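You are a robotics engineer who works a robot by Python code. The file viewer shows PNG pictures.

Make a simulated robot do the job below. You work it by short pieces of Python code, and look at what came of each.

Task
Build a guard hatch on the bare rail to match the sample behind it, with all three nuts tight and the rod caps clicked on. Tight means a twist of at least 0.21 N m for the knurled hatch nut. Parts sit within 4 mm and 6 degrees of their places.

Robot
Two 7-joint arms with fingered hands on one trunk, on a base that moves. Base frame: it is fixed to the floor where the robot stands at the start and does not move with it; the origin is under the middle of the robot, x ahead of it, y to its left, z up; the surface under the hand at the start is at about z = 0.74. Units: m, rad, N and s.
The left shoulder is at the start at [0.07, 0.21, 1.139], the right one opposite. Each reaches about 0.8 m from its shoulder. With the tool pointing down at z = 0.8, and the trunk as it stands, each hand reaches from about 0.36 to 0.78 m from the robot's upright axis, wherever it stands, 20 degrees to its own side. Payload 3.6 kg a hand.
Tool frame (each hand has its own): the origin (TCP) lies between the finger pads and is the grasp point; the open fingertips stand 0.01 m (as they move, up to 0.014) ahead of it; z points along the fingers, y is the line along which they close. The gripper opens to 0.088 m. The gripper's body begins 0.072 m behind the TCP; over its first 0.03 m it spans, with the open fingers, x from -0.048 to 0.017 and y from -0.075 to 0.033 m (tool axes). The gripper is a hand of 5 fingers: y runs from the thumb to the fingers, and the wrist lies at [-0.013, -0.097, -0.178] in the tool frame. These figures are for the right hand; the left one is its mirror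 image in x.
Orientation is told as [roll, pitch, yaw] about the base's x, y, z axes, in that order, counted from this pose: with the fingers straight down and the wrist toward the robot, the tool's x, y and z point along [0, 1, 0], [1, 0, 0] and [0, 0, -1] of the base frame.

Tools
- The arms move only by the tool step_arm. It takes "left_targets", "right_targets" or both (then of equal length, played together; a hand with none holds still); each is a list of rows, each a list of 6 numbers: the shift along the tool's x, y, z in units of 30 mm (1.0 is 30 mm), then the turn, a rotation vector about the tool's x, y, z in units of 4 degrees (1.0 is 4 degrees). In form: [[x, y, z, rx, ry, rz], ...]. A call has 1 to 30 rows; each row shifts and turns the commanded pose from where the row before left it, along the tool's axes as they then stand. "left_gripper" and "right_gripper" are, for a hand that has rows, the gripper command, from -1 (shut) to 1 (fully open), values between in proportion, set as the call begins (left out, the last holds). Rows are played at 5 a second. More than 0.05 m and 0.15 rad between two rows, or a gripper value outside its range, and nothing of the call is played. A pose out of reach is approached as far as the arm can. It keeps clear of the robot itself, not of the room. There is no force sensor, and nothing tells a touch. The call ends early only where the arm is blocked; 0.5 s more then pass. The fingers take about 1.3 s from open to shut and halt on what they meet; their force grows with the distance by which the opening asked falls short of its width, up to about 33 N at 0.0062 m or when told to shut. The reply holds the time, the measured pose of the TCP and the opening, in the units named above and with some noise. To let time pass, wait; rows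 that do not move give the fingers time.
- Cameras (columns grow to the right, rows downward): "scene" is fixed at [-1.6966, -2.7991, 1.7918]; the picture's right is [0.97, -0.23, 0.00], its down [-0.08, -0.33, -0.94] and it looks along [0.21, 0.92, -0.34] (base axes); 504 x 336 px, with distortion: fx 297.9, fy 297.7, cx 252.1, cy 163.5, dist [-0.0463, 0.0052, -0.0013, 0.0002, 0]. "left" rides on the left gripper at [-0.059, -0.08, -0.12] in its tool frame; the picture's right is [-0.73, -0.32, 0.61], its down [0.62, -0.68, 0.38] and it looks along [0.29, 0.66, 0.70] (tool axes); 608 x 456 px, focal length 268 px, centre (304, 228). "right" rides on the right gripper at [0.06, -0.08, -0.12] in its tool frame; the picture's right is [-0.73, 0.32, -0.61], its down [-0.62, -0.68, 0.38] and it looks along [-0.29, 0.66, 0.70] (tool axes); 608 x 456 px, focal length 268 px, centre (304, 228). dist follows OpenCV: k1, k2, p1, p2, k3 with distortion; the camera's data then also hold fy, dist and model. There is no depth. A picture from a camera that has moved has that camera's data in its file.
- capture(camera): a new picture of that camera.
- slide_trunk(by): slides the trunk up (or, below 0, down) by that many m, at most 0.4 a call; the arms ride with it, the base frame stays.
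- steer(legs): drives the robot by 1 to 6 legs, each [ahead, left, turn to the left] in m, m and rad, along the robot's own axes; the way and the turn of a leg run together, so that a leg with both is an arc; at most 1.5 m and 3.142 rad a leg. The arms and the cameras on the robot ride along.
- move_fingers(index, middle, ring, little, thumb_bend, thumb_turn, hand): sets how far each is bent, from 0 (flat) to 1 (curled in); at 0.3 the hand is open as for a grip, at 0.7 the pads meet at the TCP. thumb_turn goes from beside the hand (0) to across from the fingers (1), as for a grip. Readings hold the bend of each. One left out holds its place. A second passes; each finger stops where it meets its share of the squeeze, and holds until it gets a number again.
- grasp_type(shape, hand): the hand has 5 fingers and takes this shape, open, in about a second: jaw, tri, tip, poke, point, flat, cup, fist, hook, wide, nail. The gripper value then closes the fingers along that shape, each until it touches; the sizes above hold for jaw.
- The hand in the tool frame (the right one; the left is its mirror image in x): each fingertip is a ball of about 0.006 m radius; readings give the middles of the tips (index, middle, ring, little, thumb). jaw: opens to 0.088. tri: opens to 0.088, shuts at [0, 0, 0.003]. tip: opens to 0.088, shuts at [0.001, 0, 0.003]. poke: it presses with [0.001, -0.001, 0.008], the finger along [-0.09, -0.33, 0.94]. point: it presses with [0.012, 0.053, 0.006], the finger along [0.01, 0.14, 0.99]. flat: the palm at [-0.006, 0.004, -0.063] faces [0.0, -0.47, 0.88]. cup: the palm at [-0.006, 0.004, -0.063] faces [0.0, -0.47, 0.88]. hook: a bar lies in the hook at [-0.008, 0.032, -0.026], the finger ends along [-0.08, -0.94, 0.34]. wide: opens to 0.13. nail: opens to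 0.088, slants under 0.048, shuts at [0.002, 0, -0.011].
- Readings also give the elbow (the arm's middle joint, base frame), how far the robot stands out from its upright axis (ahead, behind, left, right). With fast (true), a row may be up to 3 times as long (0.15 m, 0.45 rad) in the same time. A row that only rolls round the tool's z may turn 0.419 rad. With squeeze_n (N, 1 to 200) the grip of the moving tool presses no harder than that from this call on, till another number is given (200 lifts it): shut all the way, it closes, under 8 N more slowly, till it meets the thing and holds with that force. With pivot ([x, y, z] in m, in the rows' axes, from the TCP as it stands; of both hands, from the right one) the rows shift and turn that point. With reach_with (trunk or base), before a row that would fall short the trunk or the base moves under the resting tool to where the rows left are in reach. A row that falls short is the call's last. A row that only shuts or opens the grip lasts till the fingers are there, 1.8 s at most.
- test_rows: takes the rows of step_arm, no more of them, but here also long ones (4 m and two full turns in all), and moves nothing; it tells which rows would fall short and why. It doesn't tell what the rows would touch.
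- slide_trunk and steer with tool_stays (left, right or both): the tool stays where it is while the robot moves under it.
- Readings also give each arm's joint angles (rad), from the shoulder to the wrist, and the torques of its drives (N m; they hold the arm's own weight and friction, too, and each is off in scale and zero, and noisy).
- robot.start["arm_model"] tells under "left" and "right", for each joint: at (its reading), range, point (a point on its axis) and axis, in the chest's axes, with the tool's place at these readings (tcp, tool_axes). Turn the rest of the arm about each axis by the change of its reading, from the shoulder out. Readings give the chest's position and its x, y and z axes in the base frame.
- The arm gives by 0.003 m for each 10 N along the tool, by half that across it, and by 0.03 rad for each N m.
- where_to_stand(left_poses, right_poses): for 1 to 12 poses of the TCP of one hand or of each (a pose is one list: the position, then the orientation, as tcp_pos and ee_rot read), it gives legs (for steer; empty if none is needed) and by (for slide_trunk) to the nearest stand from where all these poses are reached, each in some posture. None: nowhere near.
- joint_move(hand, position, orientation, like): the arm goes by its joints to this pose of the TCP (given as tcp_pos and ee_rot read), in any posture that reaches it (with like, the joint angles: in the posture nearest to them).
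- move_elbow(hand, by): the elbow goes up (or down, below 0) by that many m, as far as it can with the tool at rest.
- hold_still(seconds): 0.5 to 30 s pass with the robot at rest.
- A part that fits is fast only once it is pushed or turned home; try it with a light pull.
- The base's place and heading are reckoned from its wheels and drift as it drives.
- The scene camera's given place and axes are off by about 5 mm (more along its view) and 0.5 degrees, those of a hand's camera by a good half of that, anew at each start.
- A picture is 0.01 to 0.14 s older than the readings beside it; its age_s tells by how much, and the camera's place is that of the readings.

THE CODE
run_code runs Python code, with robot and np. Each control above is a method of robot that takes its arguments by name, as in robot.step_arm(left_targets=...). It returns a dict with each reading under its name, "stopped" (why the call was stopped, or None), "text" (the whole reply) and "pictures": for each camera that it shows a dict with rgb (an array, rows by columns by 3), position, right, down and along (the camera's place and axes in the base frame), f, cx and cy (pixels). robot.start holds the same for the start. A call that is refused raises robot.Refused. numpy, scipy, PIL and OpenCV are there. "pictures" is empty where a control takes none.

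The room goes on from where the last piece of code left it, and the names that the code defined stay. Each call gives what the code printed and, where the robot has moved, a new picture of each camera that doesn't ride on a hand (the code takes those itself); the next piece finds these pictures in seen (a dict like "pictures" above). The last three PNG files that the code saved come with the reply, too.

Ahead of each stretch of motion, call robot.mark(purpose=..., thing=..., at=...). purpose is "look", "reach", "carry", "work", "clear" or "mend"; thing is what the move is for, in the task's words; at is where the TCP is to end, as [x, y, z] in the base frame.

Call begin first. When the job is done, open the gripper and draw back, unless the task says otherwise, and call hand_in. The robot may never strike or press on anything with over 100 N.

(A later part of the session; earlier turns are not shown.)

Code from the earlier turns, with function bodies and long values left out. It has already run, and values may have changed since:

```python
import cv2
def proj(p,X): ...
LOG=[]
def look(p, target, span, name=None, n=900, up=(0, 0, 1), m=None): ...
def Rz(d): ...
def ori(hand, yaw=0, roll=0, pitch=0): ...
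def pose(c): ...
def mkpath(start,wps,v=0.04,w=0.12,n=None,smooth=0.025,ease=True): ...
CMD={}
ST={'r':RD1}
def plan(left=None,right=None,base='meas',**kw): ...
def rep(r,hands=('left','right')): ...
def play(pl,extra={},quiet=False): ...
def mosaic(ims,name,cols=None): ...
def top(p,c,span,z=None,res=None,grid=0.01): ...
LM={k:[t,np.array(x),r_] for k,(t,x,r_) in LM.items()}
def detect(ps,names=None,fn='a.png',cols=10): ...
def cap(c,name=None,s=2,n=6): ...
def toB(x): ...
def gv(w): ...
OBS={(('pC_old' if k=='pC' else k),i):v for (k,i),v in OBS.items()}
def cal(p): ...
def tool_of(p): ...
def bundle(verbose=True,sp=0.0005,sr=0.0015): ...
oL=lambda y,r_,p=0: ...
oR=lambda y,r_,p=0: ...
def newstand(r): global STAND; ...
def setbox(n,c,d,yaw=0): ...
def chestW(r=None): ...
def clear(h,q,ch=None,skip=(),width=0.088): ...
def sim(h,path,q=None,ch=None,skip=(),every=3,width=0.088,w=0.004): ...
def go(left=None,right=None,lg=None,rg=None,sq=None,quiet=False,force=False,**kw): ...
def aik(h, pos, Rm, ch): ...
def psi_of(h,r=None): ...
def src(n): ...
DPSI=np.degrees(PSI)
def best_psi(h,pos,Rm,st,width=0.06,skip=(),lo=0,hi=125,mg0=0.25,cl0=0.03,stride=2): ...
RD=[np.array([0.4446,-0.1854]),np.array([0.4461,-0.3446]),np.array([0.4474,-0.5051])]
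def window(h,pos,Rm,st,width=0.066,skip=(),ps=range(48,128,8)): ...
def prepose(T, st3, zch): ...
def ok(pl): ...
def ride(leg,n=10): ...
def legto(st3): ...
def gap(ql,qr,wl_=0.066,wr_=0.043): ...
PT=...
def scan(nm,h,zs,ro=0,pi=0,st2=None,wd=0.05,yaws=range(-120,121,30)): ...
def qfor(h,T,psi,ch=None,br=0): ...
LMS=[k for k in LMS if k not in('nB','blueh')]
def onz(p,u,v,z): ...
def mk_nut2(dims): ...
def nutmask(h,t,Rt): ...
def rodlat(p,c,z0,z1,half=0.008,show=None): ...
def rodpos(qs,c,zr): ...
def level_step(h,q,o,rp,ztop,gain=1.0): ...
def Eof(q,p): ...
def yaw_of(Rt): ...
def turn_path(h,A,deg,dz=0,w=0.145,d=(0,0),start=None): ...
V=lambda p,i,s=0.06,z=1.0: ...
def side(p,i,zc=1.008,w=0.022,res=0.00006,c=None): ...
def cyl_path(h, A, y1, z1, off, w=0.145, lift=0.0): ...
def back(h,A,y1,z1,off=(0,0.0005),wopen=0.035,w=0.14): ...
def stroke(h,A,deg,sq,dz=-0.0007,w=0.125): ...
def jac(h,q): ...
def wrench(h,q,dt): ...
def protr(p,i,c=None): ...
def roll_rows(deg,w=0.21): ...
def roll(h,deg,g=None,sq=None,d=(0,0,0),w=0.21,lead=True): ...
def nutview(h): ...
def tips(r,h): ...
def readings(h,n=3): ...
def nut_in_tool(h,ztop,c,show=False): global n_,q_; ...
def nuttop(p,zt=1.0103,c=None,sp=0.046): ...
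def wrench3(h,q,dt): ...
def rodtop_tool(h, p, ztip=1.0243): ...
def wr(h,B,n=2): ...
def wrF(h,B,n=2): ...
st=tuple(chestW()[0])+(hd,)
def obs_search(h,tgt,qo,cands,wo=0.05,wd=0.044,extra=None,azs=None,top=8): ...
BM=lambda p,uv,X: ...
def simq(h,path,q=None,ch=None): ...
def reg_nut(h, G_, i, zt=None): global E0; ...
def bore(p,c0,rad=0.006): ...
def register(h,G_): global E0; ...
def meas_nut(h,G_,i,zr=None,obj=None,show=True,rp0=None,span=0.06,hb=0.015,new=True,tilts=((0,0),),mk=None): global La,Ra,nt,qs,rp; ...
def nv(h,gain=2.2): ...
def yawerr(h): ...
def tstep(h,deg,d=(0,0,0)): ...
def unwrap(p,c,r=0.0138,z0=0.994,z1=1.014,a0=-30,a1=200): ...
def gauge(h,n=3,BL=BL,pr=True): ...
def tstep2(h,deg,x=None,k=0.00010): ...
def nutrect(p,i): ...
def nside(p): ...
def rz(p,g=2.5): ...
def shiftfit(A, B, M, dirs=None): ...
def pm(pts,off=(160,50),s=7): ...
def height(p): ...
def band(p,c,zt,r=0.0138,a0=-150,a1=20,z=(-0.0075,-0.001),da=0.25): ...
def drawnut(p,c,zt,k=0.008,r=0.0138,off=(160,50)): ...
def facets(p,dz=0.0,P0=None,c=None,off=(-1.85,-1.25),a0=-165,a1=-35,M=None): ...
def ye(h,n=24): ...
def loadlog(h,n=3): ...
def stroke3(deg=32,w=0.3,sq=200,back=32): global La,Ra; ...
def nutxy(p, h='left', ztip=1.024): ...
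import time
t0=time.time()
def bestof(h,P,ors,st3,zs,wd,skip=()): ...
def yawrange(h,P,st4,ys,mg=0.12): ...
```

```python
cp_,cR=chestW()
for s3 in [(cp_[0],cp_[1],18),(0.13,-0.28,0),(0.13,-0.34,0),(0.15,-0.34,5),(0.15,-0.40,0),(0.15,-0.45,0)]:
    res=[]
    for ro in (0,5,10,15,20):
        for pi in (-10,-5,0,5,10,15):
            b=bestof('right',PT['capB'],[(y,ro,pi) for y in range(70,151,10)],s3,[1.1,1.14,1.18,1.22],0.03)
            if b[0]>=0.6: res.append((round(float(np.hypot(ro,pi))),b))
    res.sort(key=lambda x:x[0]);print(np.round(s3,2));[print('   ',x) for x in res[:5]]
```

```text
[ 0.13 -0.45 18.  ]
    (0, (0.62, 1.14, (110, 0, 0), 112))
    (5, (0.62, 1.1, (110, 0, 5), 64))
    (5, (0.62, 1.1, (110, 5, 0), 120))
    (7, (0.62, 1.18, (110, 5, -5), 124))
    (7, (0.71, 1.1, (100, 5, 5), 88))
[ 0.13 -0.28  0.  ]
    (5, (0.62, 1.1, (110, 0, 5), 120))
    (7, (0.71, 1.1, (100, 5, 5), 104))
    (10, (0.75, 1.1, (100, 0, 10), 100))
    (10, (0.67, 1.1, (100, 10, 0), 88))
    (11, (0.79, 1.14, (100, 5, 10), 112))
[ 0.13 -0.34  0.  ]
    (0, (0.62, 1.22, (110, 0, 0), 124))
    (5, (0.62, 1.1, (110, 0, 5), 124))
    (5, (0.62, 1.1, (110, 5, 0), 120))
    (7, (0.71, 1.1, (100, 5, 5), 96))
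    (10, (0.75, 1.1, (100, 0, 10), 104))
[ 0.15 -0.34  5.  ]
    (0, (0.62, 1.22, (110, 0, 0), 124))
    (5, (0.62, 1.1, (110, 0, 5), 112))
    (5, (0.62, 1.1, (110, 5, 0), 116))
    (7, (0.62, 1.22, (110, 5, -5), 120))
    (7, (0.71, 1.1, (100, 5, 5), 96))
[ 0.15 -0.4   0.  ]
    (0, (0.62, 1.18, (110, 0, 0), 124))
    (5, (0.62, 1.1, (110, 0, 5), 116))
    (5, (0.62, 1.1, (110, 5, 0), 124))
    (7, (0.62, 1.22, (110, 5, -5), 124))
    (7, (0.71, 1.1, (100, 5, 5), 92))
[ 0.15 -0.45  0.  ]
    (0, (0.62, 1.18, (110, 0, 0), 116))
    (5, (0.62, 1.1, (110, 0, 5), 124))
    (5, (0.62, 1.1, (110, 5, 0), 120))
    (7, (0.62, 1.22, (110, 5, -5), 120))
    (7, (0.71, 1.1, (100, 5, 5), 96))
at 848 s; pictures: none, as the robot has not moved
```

```python
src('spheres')
sB=(0.13,-0.31,0)
for o in [(110,0,0),(110,0,5),(105,0,5),(115,0,0),(100,0,8)]:
    for zc in (1.14,1.18):
        print(o,zc,end=' ');window('right',PT['capB'],oR(*o),(sB[0],sB[1],zc,sB[2]),width=0.03,ps=range(88,140,8))
q,m=qfor('right',(np.array(PT['capB']),oR(108,0,4)),116,(np.array([sB[0],sB[1],1.14]),Rz(0)));print(q.round(2),m)
for dz in (0,0.04,0.08,0.12,0.16,0.2,0.26,0.3):
    print(dz,clear('right',q,(np.array([sB[0],sB[1],1.14+dz]),Rz(0)),width=0.03)[:4])
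```

```text
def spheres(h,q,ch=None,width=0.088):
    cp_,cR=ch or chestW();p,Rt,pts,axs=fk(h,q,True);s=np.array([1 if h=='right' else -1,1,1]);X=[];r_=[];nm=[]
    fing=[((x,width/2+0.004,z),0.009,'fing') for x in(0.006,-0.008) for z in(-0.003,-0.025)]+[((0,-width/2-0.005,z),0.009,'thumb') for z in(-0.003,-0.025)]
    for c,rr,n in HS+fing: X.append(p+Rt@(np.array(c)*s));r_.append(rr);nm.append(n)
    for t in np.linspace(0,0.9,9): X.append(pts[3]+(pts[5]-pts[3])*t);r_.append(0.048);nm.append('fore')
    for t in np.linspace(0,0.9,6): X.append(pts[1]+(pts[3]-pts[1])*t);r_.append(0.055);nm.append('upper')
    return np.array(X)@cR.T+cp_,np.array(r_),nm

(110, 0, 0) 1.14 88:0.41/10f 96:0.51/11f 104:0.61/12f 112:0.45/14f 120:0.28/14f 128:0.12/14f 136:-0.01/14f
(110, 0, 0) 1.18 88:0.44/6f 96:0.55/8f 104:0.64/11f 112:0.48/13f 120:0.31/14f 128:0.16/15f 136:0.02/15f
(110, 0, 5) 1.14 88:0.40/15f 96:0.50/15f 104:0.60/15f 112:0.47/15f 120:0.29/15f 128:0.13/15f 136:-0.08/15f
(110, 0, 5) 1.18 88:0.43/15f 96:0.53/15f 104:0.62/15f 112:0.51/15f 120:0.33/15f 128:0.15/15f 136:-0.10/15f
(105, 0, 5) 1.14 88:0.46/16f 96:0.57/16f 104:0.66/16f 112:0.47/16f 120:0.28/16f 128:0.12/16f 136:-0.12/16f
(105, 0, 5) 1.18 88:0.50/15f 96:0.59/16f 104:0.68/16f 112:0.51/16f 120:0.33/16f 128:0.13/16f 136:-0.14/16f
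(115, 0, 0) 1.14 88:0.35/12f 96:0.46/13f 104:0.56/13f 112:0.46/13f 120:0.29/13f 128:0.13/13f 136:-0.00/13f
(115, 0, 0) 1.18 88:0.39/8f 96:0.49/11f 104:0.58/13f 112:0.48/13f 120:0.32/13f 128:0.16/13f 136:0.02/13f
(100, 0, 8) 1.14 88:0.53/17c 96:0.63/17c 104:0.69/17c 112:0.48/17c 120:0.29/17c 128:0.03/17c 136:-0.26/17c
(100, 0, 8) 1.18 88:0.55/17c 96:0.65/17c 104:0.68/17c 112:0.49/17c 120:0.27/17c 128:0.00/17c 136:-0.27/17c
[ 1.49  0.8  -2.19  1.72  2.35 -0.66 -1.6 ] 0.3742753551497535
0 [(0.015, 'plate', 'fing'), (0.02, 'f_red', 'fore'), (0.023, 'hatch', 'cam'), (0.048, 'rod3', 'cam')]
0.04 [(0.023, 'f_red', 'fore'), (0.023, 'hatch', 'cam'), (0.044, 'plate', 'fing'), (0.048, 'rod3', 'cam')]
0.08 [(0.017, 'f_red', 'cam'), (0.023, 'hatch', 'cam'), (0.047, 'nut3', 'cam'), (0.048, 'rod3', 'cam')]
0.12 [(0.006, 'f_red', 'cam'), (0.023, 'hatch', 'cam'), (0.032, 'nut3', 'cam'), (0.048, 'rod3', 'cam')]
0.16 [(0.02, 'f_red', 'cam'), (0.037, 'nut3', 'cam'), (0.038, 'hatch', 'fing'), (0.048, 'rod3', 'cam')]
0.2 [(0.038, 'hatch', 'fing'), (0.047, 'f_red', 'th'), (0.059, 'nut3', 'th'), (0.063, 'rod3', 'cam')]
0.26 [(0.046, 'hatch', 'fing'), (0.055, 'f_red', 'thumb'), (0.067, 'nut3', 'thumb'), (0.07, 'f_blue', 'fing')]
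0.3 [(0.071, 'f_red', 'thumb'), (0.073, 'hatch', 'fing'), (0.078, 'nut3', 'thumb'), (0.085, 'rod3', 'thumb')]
at 848 s; pictures: none, as the robot has not moved
```

```python
sB=(0.13,-0.31,0)
for y in (0,15,30): print(y,end=' ');window('left',PT['nA'],oL(y,0,0),(sB[0],sB[1],1.14,0),width=0.042,ps=range(48,128,8))
print(yawrange('left',np.r_[RD[1],1.006],(sB[0],sB[1],1.40,0),range(-220,60,5)))
TL=(np.array([0.775,-0.003,0.81]),oL(15,0,0));TR=(np.array([0.551,-0.4463,0.81]),oR(108,0,3))
PL=prepose(TL,sB,1.14);PRr=prepose(TR,sB,1.14);print(PL[0],PRr[0],yaw_of(PL[1]),yaw_of(PRr[1]))
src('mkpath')
pl=plan(left=[(np.array([0.53,-0.33,1.085]),oL(-15,0,0)),PL],right=[PRr],base='cmd',v=0.04,w=0.13) if True else None
print(len(pl['left']))
ql=sim('left',pl['left'],every=4,width=0.042);qr=sim('right',pl['right'],every=4,width=0.03)
QL=simq('left',pl['left']);QR=simq('right',pl['right']);print([gap(a,b,0.043,0.058) for a,b in list(zip(QL,QR))[::2]])
print(ok(pl))
```

```text
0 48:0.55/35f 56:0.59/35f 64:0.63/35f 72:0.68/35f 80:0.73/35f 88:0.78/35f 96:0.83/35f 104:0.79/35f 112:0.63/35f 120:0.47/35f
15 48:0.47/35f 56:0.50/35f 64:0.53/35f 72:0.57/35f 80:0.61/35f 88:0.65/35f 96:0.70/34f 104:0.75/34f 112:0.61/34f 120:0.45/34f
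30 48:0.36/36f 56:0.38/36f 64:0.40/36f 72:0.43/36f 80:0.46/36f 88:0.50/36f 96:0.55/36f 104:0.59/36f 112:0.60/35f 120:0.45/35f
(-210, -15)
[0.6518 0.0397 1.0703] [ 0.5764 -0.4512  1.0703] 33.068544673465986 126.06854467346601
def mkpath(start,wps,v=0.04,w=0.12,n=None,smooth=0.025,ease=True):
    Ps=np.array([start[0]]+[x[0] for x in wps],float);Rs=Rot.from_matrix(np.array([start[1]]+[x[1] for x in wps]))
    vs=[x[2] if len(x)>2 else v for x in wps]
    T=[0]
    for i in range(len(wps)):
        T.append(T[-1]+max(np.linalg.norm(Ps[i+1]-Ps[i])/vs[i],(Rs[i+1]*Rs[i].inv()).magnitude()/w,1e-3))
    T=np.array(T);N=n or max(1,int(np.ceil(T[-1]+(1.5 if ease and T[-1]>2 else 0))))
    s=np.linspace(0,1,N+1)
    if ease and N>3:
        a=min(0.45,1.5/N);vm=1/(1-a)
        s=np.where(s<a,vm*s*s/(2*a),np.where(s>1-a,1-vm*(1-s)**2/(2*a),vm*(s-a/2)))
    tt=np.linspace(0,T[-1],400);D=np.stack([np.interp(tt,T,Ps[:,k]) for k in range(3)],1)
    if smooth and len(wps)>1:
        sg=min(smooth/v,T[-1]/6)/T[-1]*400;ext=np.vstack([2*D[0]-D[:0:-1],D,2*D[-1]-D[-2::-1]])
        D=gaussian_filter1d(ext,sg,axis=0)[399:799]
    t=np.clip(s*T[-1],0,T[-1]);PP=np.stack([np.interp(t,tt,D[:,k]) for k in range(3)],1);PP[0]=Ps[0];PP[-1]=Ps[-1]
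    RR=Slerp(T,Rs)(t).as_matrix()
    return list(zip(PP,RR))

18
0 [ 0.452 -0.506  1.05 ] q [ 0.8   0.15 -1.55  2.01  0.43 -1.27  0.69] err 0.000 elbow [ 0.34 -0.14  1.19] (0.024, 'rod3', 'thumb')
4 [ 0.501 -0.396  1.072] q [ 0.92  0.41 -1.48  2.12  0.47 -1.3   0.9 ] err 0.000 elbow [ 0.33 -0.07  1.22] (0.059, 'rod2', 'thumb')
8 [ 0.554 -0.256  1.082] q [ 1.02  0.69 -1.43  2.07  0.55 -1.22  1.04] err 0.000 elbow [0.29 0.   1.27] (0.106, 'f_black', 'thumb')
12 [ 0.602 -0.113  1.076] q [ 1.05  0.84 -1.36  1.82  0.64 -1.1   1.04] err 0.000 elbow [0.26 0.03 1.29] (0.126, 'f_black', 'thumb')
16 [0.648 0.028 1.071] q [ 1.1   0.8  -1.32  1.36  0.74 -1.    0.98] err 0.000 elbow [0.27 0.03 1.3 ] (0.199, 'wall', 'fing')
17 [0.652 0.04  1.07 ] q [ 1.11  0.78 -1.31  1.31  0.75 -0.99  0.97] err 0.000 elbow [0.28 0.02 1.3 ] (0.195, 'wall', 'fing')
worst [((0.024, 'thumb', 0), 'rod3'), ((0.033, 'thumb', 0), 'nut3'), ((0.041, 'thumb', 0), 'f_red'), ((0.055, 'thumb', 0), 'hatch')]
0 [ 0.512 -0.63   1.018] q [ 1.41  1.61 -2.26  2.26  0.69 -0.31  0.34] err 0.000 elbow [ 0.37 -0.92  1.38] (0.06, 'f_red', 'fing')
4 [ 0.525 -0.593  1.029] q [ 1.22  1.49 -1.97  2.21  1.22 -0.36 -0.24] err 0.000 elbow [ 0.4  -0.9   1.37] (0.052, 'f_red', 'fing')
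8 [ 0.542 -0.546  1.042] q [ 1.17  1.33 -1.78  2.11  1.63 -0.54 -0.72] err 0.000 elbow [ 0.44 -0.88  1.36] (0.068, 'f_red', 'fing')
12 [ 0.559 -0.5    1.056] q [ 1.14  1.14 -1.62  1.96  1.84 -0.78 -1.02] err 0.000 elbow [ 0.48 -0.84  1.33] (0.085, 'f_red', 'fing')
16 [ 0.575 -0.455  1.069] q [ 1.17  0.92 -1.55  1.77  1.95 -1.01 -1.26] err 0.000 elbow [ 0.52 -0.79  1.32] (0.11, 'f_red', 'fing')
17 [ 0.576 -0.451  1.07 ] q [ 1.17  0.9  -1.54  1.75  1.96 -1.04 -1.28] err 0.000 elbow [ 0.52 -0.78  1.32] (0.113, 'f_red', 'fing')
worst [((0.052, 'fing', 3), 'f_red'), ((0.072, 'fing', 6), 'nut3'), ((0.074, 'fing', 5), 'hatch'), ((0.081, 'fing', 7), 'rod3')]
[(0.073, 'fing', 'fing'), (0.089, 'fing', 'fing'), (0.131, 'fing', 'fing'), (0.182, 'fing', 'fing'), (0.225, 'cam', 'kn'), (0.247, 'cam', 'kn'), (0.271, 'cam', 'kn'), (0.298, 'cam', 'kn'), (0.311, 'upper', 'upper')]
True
at 848 s; pictures: scene
```

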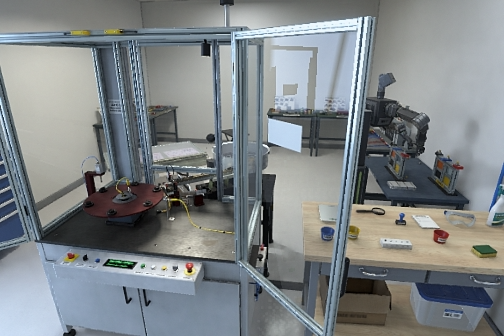

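```python
TL=(np.array([0.78,-0.003,0.81]),oL(0,0,0));PL=prepose(TL,sB,1.14)
robot.mark(purpose='reach',thing='knurled hatch nut for the middle rod and a rod cap',at=toB([0.8106,-0.003,0.7555]))
r=go(left=[(np.array([0.53,-0.33,1.085]),oL(-20,0,0)),PL],right=[PRr],base='cmd',v=0.045,w=0.13,rg=gv(0.030))
print(psi_of('left'),psi_of('right'))
leg=legto(sB);print(leg);ride(leg)
La=cap('left','l.png',2);Ra=cap('right','r.png',2)
```

```text
left [0.6561 0.044  1.073 ]  err mm [-0.5  2.8  2.8] deg [ 0.15 -0.34  0.2 ] w 0.0431 q [ 1.    0.8  -1.11  1.28  0.87 -0.91  0.54] tq [13.   4.2  4.   0.7  0.   0.5 -0.1]
right [ 0.5778 -0.4494  1.0693]  err mm [ 1.4  1.8 -1. ] deg [ 0.13  0.16 -0.39] w 0.0289 q [ 1.41  0.89 -1.86  1.77  2.12 -0.88 -1.35] tq [11.1  1.9  6.4  0.7  0.4 -0.2  0.2]
t 851.9 stopped None chest [ 0.1385 -0.4535  1.3994]
(0, 76, 0.51) (0, 100, 0.51)
[0.01474623164004089, 0.13943613920706416, -0.31535421838081623]
end [ 0.13  -0.31   1.399] [(0.07, 'wall', 'fing', 'left', np.float64(1.0)), (0.081, 'wall', 'fing', 'left', np.float64(0.9))]
at 852 s; pictures: scene, l.png, r.png
```

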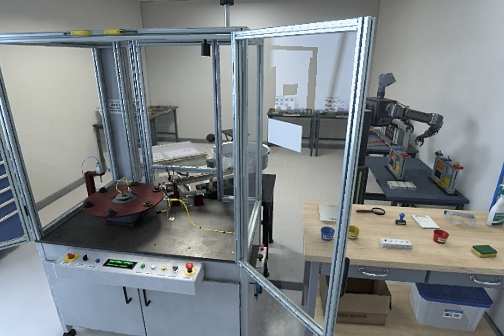

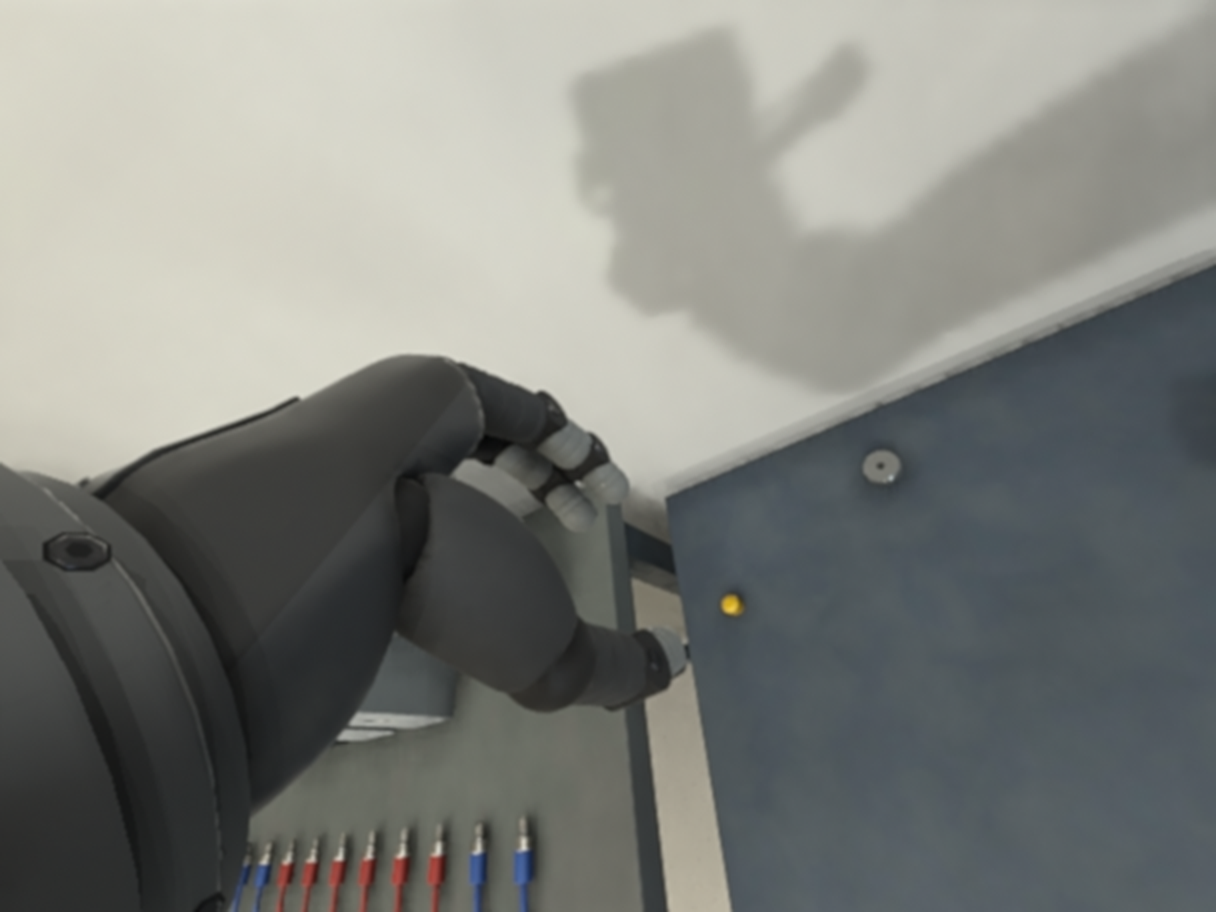

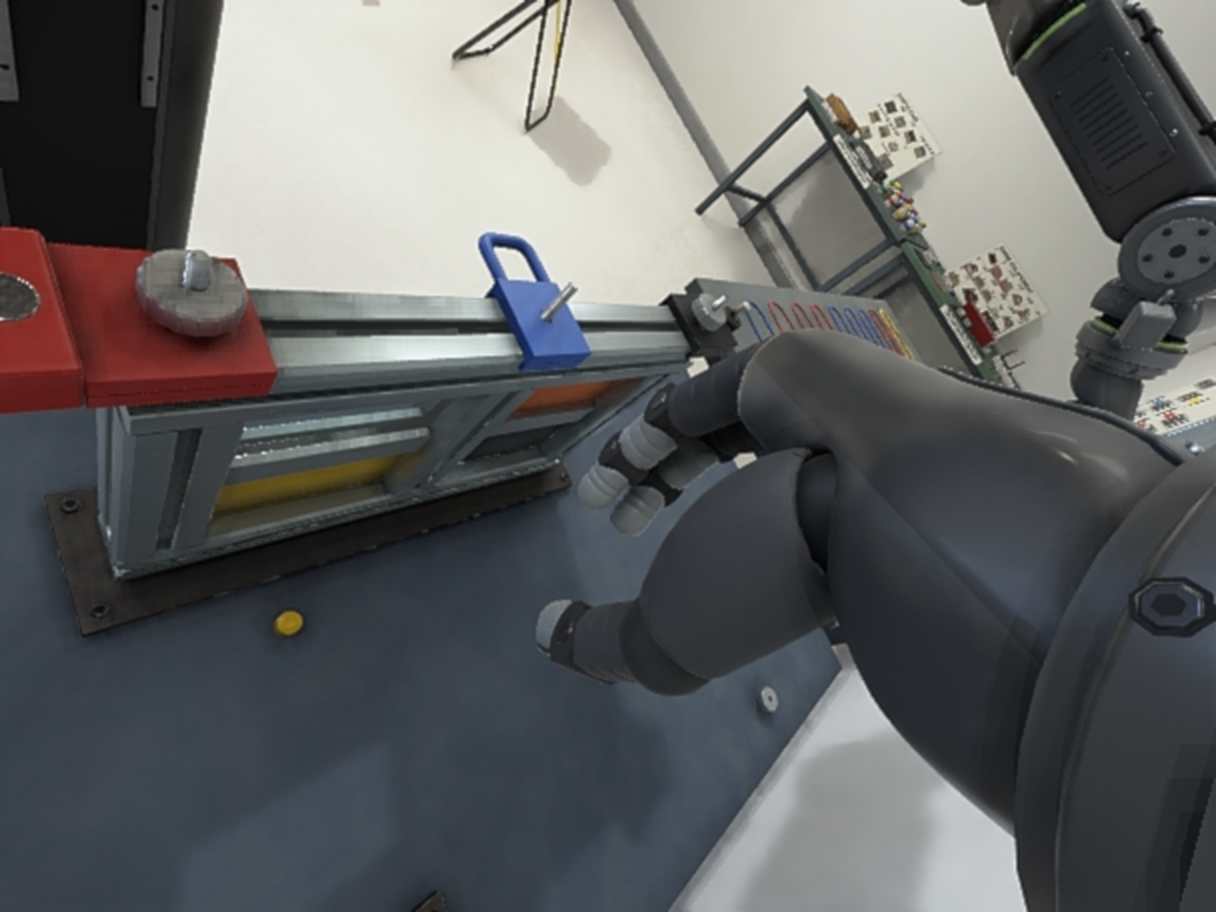

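```python
LMS=[k for k in LMS if k!='nC']
OBS.update(detect([Ra,La],LMS,'a0.png'))
robot.mark(purpose='reach',thing='knurled hatch nut for the middle rod and a rod cap',at=toB([0.8106,-0.003,0.7555]))
r=robot.steer(legs=[leg]);newstand(r);rep(r)
La=cap('left');Ra=cap('right')
d_=detect([Ra,La],LMS);print(d_.keys());OBS.update(d_);bundle()
cp_,cR=chestW();hd=np.degrees(np.arctan2(cR[1,0],cR[0,0]));st=tuple(cp_)+(hd,);print(st)
print({k:LM[k][1].round(4) for k in LMS});print(pose('left')[0],pose('right')[0])
```

```text
stand 7 [ 0.1242 -0.3158  0.    ] 0.0007551306747922149
left [ 0.7762 -0.0039  1.0731]  w 0.0431 q [ 1.    0.79 -1.11  1.28  0.88 -0.91  0.54] tq [13.2  4.2  4.4  0.8  0.1  0.6 -0.1]
right [ 0.5484 -0.4473  1.0699]  w 0.0289 q [ 1.41  0.89 -1.86  1.77  2.12 -0.88 -1.35] tq [11.   0.9  6.5  0.6  0.4 -0.2  0.2]
t 854.2 stopped None chest [ 0.1314 -0.3149  1.4006]
dict_keys([('capA', 516), ('capB', 517), ('capC', 517), ('nA', 516)])
left [ 1.7 -3.8 -1.8 -1.   0.7  3.3] +- [0.6 0.6 0.5 0.9 1.  0.9]
right [ 0.6  1.8  4.1 -0.3 -4.7 -2.1] +- [0.4 0.5 0.5 0.8 0.8 0.8]
stand 0 [-0.8 -6.1 -0.  -0.   0.1  5.5]
stand 2 [-0.7 -0.8 -0.1  0.   0.2 -1.3]
stand 3 [ 1.1  1.3 -0.1  0.2  0.1  0.5]
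stand 4 [ 1.9  0.6  0.   0.1 -0.   0.5]
stand 5 [ 1.8  3.6 -0.  -0.  -0.   0.2]
stand 6 [-0.7  3.7  0.1  0.1 -0.3  3.2]
stand 7 [-0.6  1.4  0.   0.  -0.1  3.1]
rms px 0.09999314542252888 E std [0.2 0.2 0.3 0.9 0.9 0.8]
bad []
(np.float64(0.13060531212301135), np.float64(-0.31345844853100113), np.float64(1.4006147863388714), np.float64(-0.05001951287709746))
{'capA': array([0.7355, 0.1509, 0.7509]), 'capB': array([ 0.5264, -0.4463,  0.7507]), 'capC': array([0.2928, 0.1169, 0.7514]), 'sc1': array([ 0.7766, -0.4521,  1.0226]), 'sc2': array([ 0.7777, -0.6119,  1.0227]), 'sc3': array([ 0.7782, -0.7717,  1.0228]), 'nA': array([ 0.8102, -0.003 ,  0.7566])}
[ 0.777  -0.0066  1.073 ] [ 0.5492 -0.45    1.0698]
at 854 s; pictures: scene, a0.png, a.png
```

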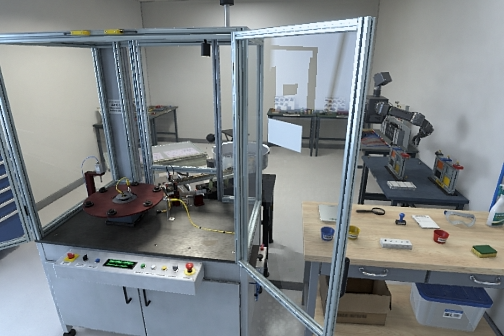

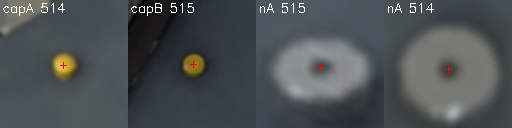

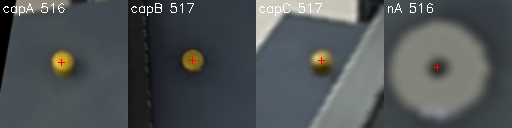

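```python
qL=np.array(ST['r']['left_joint angles']);qR=np.array(ST['r']['right_joint angles'])
for dz in (0,-0.06,-0.1,-0.12,-0.14,-0.18,-0.22,-0.26):
    ch=(cp_+[0,0,dz],cR);print(dz,clear('right',qR,ch,width=0.03)[:3],clear('left',qL,ch,width=0.043)[:2])
ch=(cp_+[0,0,-0.26],cR)
pR=pose('right')[0]+[0,0,-0.26];pth=mkpath((pR,pose('right')[1]),[(np.array([0.5264,-0.4463,0.775]),oR(108,0,2)),(np.array([0.5264,-0.4463,0.7525]),oR(108,0,2))],v=0.012)
sim('right',pth,ch=ch,width=0.03,every=2)
pL=pose('left')[0]+[0,0,-0.26];pth=mkpath((pL,pose('left')[1]),[(np.array([0.8102,-0.003,0.785]),oL(0,0,0)),(np.array([0.8102,-0.003,0.753]),oL(0,0,0))],v=0.012)
sim('left',pth,ch=ch,width=0.043,every=2)
```

```text
0 [(0.099, 'f_red', 'thumb'), (0.101, 'hatch', 'fing'), (0.105, 'nut3', 'thumb')] [(0.069, 'wall', 'fing'), (0.274, 'f_pin', 'fore')]
-0.06 [(0.065, 'hatch', 'fing'), (0.074, 'f_red', 'fing'), (0.084, 'f_blue', 'fing')] [(0.069, 'wall', 'fing'), (0.229, 'f_pin', 'fore')]
-0.1 [(0.06, 'hatch', 'fing'), (0.072, 'f_red', 'th'), (0.081, 'nut3', 'th')] [(0.069, 'wall', 'fing'), (0.203, 'f_pin', 'fore')]
-0.12 [(0.06, 'hatch', 'fing'), (0.063, 'f_red', 'cam'), (0.072, 'nut3', 'cam')] [(0.069, 'wall', 'fing'), (0.191, 'f_pin', 'fore')]
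-0.14 [(0.048, 'f_red', 'cam'), (0.059, 'nut3', 'cam'), (0.06, 'hatch', 'fing')] [(0.069, 'wall', 'fing'), (0.181, 'f_pin', 'fore')]
-0.18 [(0.027, 'f_red', 'cam'), (0.043, 'hatch', 'cam'), (0.047, 'nut3', 'cam')] [(0.069, 'wall', 'fing'), (0.164, 'f_pin', 'fore')]
-0.22 [(0.026, 'f_red', 'cam'), (0.037, 'hatch', 'cam'), (0.051, 'nut3', 'cam')] [(0.069, 'wall', 'fing'), (0.151, 'f_black', 'fore')]
-0.26 [(0.032, 'f_red', 'fore'), (0.037, 'hatch', 'cam'), (0.062, 'rod3', 'cam')] [(0.069, 'wall', 'fing'), (0.12, 'table', 'th')]
0 [ 0.549 -0.45   0.81 ] q [ 1.37  0.9  -1.82  1.76  2.1  -0.9  -1.35] err 0.000 elbow [ 0.41 -0.74  1.09] (0.033, 'f_red', 'fore')
2 [ 0.541 -0.449  0.798] q [ 1.3   0.9  -1.77  1.77  2.04 -0.9  -1.32] err 0.000 elbow [ 0.4  -0.75  1.08] (0.025, 'f_red', 'fore')
4 [ 0.53  -0.447  0.778] q [ 1.23  0.9  -1.73  1.79  1.96 -0.88 -1.3 ] err 0.000 elbow [ 0.4  -0.75  1.07] (0.017, 'f_red', 'fore')
6 [ 0.526 -0.446  0.756] q [ 1.15  0.89 -1.69  1.75  1.92 -0.88 -1.31] err 0.000 elbow [ 0.39 -0.74  1.05] (0.014, 'f_red', 'fore')
7 [ 0.526 -0.446  0.752] q [ 1.13  0.88 -1.67  1.74  1.91 -0.88 -1.32] err 0.000 elbow [ 0.39 -0.74  1.04] (0.015, 'f_red', 'fore')
worst [((0.014, 'fore', 5), 'f_red'), ((0.015, 'fing', 7), 'plate'), ((0.018, 'cam', 6), 'hatch'), ((0.043, 'cam', 6), 'rod3')]
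0 [ 0.777 -0.007  0.813] q [ 1.    0.79 -1.11  1.28  0.87 -0.91  0.54] err 0.000 elbow [0.4  0.1  1.02] (0.068, 'wall', 'fing')
2 [ 0.788 -0.005  0.804] q [ 1.01  0.74 -1.12  1.19  0.89 -0.88  0.49] err 0.000 elbow [0.41 0.09 1.02] (0.057, 'wall', 'fing')
4 [ 0.804 -0.004  0.788] q [ 1.03  0.67 -1.13  1.04  0.92 -0.82  0.41] err 0.000 elbow [0.42 0.07 1.02] (0.042, 'wall', 'fing')
6 [ 0.81  -0.003  0.767] q [ 1.02  0.62 -1.13  0.93  0.94 -0.76  0.36] err 0.000 elbow [0.43 0.05 1.01] (0.036, 'wall', 'fing')
8 [ 0.81  -0.003  0.753] q [ 1.01  0.59 -1.13  0.87  0.94 -0.73  0.34] err 0.000 elbow [0.43 0.05 1.01] (0.035, 'wall', 'fing')
worst [((0.035, 'fing', 7), 'wall'), ((0.058, 'th', 8), 'table'), ((0.094, 'upper', 8), 'f_black'), ((0.096, 'upper', 8), 'f_pin')]
at 854 s; pictures: none, as the robot has not moved
```

```python
robot.mark(purpose='reach',thing='knurled hatch nut for the middle rod and a rod cap',at=toB([0.8106,-0.003,0.7555]))
r=robot.slide_trunk(by=-0.26);CMD.clear();rep(r)
La=cap('left','l.png',2);Ra=cap('right','r.png',2)
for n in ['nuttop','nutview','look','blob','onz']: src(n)
```

```text
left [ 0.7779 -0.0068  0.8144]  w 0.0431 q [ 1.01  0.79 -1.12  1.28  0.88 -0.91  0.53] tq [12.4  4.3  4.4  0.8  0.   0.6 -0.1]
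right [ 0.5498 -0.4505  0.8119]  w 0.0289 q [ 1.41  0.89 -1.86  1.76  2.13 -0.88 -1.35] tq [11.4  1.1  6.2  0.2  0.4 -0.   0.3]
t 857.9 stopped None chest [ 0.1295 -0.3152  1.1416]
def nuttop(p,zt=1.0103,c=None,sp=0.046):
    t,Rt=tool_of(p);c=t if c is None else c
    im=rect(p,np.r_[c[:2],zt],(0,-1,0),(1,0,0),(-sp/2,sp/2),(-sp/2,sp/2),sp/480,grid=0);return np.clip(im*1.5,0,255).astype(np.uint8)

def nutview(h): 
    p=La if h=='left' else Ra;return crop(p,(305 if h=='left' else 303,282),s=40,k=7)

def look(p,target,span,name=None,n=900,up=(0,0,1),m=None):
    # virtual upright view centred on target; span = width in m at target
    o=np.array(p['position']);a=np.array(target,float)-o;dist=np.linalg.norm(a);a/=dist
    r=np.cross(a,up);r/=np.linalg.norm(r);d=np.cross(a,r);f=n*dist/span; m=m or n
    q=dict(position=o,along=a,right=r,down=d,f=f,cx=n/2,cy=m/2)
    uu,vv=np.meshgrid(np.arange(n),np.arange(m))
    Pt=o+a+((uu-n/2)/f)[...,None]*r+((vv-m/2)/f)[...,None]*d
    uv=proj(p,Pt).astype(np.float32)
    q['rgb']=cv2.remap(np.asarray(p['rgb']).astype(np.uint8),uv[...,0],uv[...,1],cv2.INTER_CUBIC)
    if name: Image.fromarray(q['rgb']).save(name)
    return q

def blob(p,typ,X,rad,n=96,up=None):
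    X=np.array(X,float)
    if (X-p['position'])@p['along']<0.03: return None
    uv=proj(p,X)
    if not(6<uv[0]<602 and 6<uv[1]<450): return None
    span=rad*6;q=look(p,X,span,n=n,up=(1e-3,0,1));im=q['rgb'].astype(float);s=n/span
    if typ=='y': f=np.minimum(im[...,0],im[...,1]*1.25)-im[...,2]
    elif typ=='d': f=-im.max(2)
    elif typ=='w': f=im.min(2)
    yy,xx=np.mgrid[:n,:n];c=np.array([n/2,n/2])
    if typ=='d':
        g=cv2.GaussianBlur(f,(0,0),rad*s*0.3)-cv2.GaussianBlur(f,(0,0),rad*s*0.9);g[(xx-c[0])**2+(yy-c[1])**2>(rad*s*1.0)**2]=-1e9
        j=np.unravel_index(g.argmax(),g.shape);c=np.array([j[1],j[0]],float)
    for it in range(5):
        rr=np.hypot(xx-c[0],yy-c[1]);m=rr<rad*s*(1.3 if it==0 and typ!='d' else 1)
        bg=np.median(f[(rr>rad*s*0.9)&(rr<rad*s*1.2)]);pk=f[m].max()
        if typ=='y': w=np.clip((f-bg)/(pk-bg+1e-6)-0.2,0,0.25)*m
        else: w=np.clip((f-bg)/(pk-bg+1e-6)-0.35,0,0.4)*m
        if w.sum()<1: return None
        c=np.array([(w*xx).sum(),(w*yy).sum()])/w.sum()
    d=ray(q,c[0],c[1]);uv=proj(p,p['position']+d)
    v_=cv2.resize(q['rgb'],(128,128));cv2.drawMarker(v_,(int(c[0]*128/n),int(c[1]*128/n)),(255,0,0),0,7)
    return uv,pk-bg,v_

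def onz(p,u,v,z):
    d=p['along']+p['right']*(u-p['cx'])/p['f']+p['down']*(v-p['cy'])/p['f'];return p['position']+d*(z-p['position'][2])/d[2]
at 858 s; pictures: scene, l.png, r.png
```

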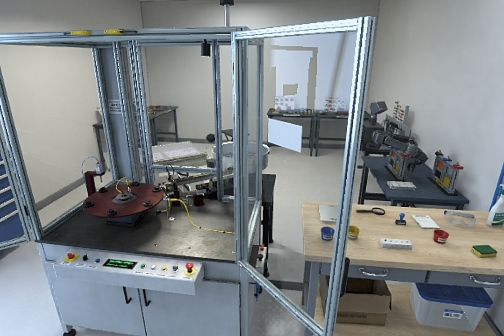

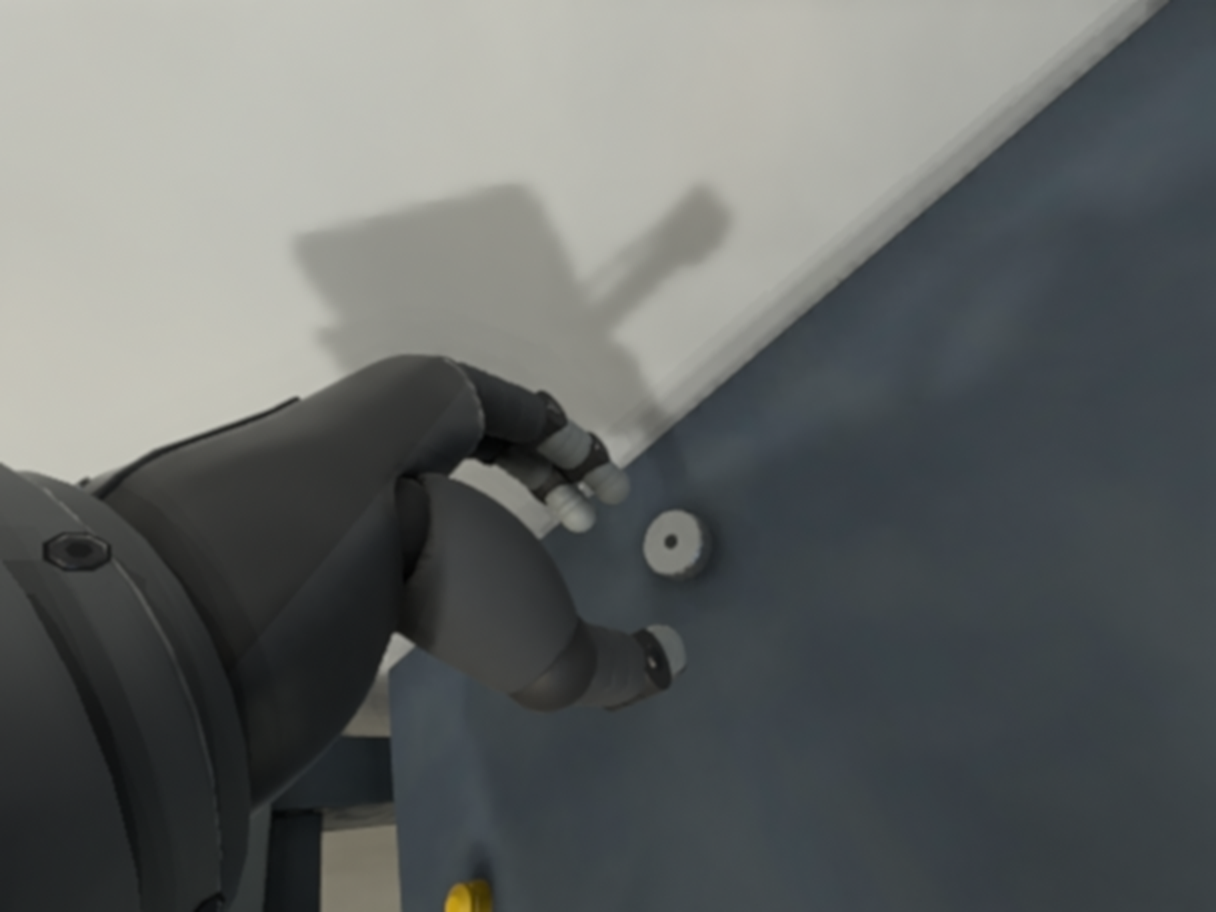

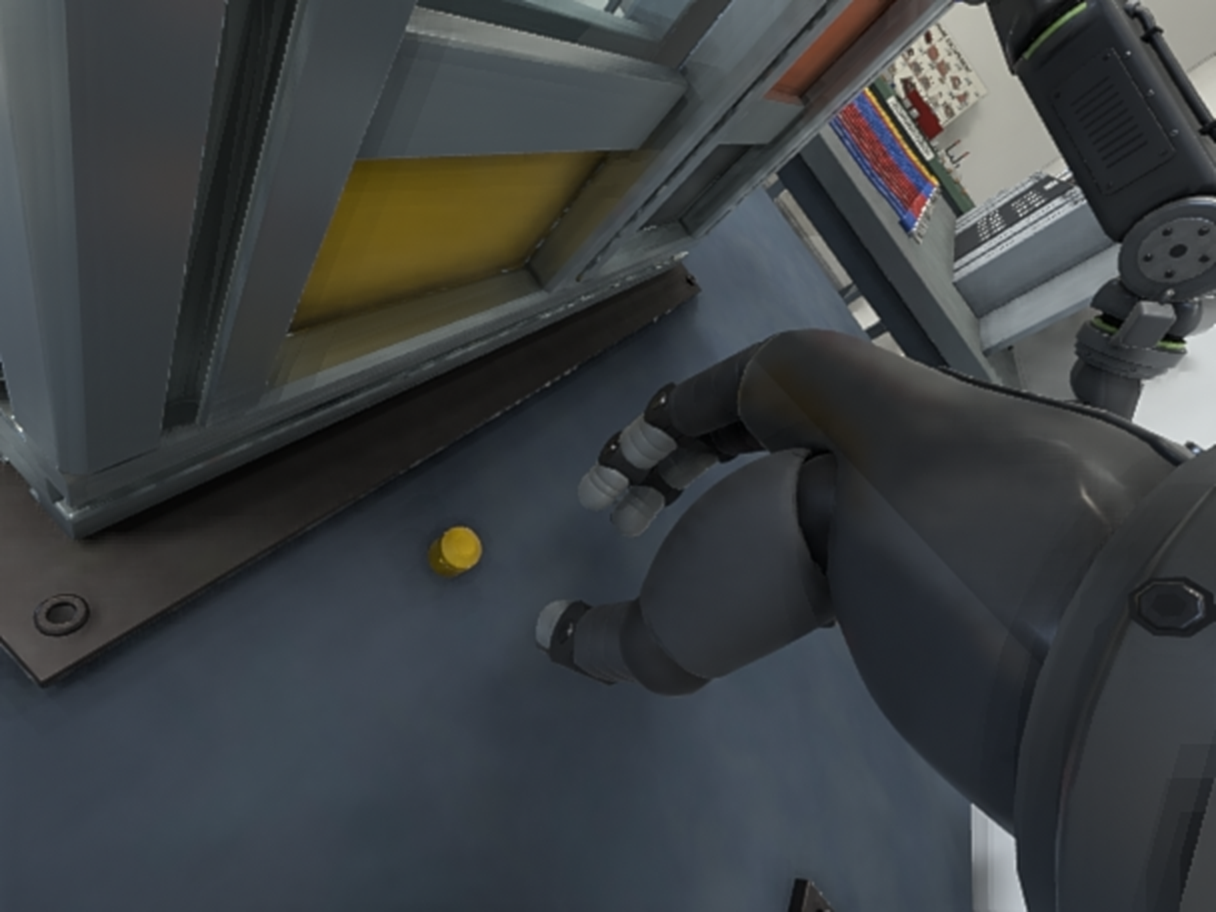

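```python
d_=detect([Ra,La],['capB','nA'],'a.png')
for (k,i),uv in d_.items(): print(k,i,onz(cal(LOG[i]),uv[0],uv[1],LM[k][1][2]).round(4),LM[k][1].round(4))
def capview(p,c,zb,g=1.8,r=0.007,h=0.015,n=500,span=0.04,axis=(0,0,1)):
    q=look(p,np.r_[c[:2],zb+h/2],span,n=n);im=np.clip(q['rgb']*g,0,255).astype(np.uint8).copy();A=np.linspace(0,2*np.pi,25)
    for z in (zb,zb+h):
        for uv in proj(q,np.c_[c[0]+r*np.cos(A),c[1]+r*np.sin(A),z+0*A]): cv2.circle(im,(int(uv[0]),int(uv[1])),2,(255,0,0),-1)
    return im
mosaic([capview(Ra,LM['capB'][1],0.7405),capview(La,LM['nA'][1],0.7465,r=0.0138,h=0.009,span=0.05),capview(cal(LOG[515]),LM['capB'][1],0.7405),capview(cal(LOG[516]),LM['capA'][1],0.7405)],'m.png',cols=2)
```

```text
capB 519 [ 0.5272 -0.4464  0.7507] [ 0.5264 -0.4463  0.7507]
nA 518 [ 0.8097 -0.0044  0.7566] [ 0.8102 -0.003   0.7566]
at 858 s; pictures: a.png, m.png
```

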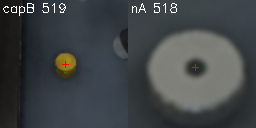

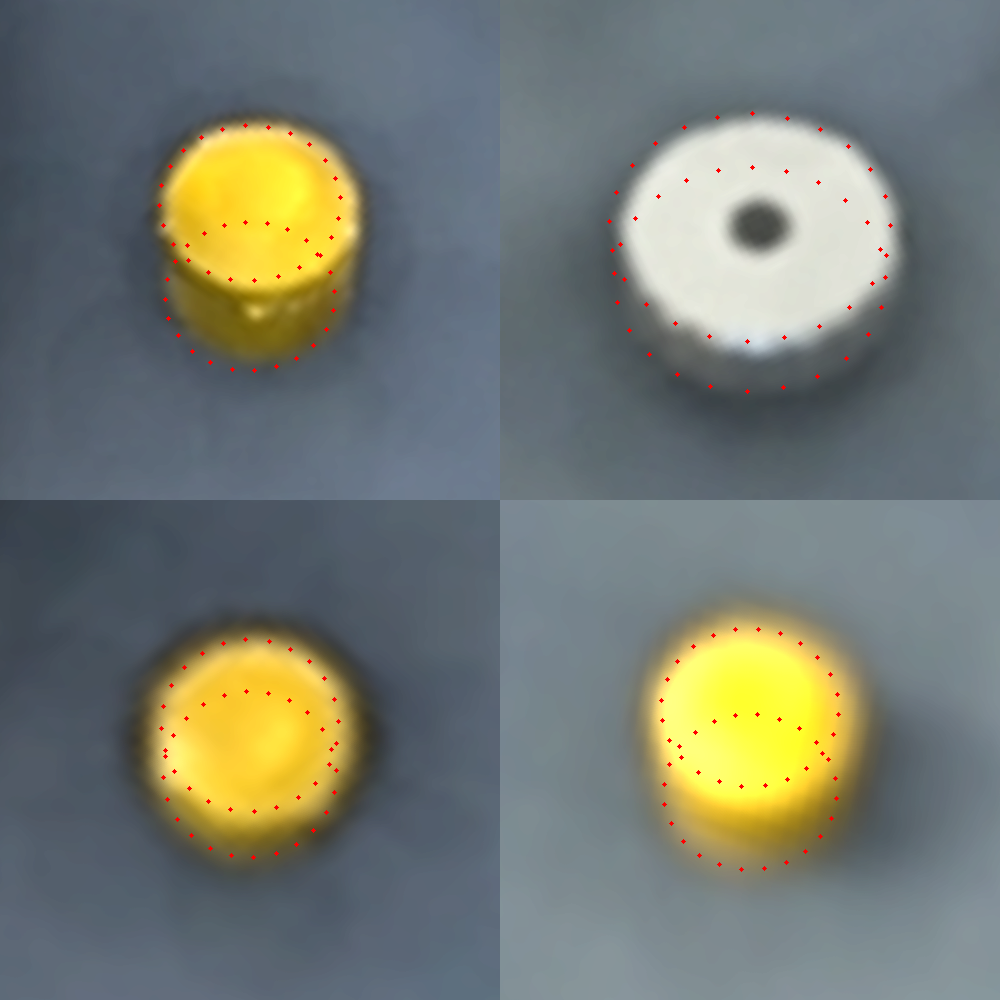

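```python
cB=np.array([0.5272,-0.4463]);cN=np.array([0.8097,-0.0042])
robot.mark(purpose='reach',thing='knurled hatch nut for the middle rod and a rod cap',at=toB(np.r_[cN,0.753]))
r=go(left=[(np.r_[cN,0.783],oL(0,0,0),0.02),(np.r_[cN,0.7535],oL(0,0,0),0.012)],right=[(np.r_[cB+[0.001,0],0.783],oR(108,0,1),0.02),(np.r_[cB,0.753],oR(108,0,0),0.012)],v=0.018,smooth=0.006)
La=cap('left');Ra=cap('right')
for h,p,c in(('left',La,cN),('right',Ra,cB)):
    t,Rt=tool_of(p);print(h,t.round(4),tips(r,h))
mosaic([capview(Ra,cB,0.7405,r=0.0075,span=0.06),capview(La,cN,0.7465,r=0.0138,h=0.009,span=0.06),top(Ra,np.r_[cB,0.7555],0.04,grid=0.005),top(La,np.r_[cN,0.7555],0.05,grid=0.005)],'m.png',cols=2)
```

```text
left [ 0.8095 -0.0038  0.753 ]  err mm [-0.2  0.4 -0.5] deg [-0.01 -0.25  0.13] w 0.0431 q [ 0.99  0.6  -1.12  0.89  0.93 -0.73  0.35] tq [14.1  4.6  3.4  1.5  0.   0.5 -0. ]
right [ 0.5281 -0.4445  0.7504]  err mm [ 0.9  1.8 -2.6] deg [ 0.15  0.02 -0.02] w 0.0289 q [ 1.31  0.85 -1.92  1.76  1.99 -0.76 -1.32] tq [11.4  1.8  5.9  1.2  0.3 -0.2  0.2]
t 860.0 stopped None chest [ 0.1294 -0.3152  1.1416]
left [ 0.8095 -0.0038  0.753 ] fingers x 0.5 thumb x 0.4  y 26.8 26.9 -27.4
right [ 0.5281 -0.4445  0.7504] fingers x 0.4 thumb x -0.6  y 20.6 21.2 -22.0
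at 860 s; pictures: scene, m.png
```

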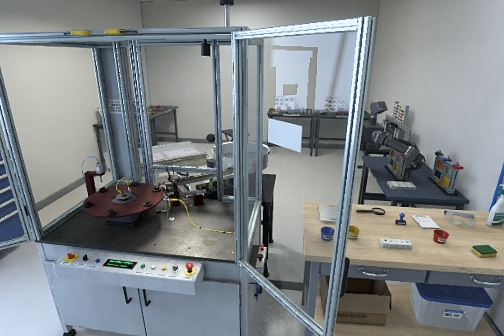

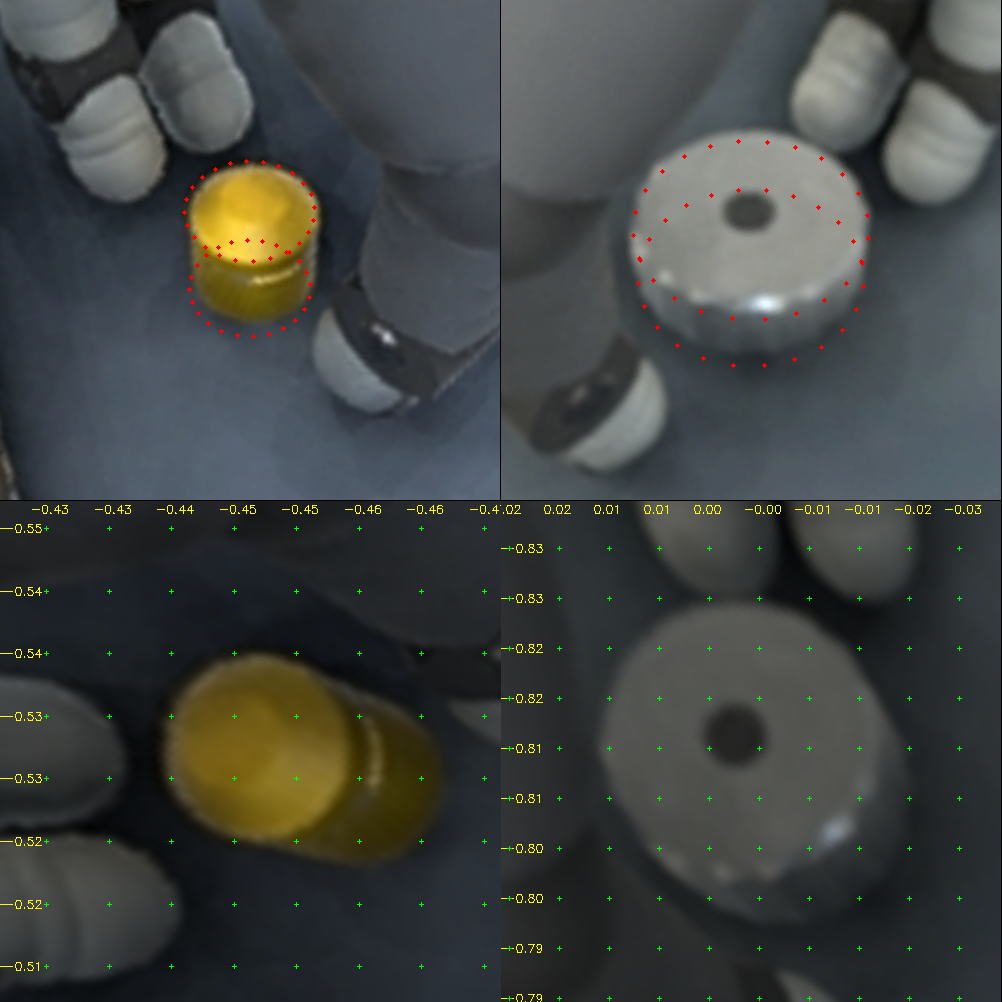

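```python
robot.mark(purpose='reach',thing='knurled hatch nut for the middle rod and a rod cap',at=toB(np.r_[cN,0.753]))
pl={'left':[CMD['left'],(CMD['left'][0]+[0.001,0.001,0],CMD['left'][1])],'right':[CMD['right'],(CMD['right'][0]+[0,-0.0025,0.002],CMD['right'][1])]}
r=play(pl)
r=robot.step_arm(left_targets=[[0]*6],right_targets=[[0]*6],left_gripper=-1,right_gripper=-1,squeeze_n=5);rep(r)
print(tips(r,'left'),'|',tips(r,'right'));print(r['right_fingertips'])
La=cap('left');Ra=cap('right')
mosaic([capview(Ra,cB,0.7405,r=0.0075,span=0.06),capview(La,cN,0.7465,r=0.0138,h=0.009,span=0.06)],'m.png',cols=2)
```

```text
left [ 0.8102 -0.0026  0.7517]  err mm [-0.5  0.6 -1.8] deg [-0.1  -0.22  0.2 ] w 0.0431 q [ 1.    0.59 -1.11  0.88  0.93 -0.73  0.34] tq [14.2  3.6  3.3  0.8  0.1  0.6 -0. ]
right [ 0.5265 -0.4486  0.7531]  err mm [-0.7  0.2 -1.9] deg [ 0.12 -0.06 -0.06] w 0.0289 q [ 1.31  0.86 -1.92  1.77  1.99 -0.77 -1.32] tq [11.6  2.1  6.   1.4  0.4 -0.2  0.3]
t 860.6 stopped None chest [ 0.1295 -0.3153  1.1416]
left [ 0.8102 -0.0024  0.7515]  err mm [-0.5  0.8 -2. ] deg [-0.09 -0.22  0.22] w 0.0219 q [ 1.    0.59 -1.11  0.88  0.93 -0.73  0.34] tq [14.5  4.   3.5  1.   0.1  0.6 -0.1]
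right [ 0.5265 -0.4487  0.7533]  err mm [-0.7  0.1 -1.7] deg [ 0.11 -0.04 -0.07] w 0.0067 q [ 1.31  0.86 -1.92  1.77  1.99 -0.77 -1.32] tq [10.9  1.8  6.   1.1  0.2 -0.2  0.2]
t 862.5 stopped None chest [ 0.1294 -0.3152  1.1416]
fingers x -0.1 thumb x -0.1  y 14.1 15.5 -20.1 | fingers x 0.1 thumb x 0.3  y 7.0 10.1 -11.6
[[0.0077, 0.007, 0.0044], [-0.0076, 0.0101, 0.004], [-0.0215, -0.0055, -0.0506], [-0.0302, -0.0056, -0.0564], [0.0003, -0.0116, 0.0025]]
at 862 s; pictures: scene, m.png
```

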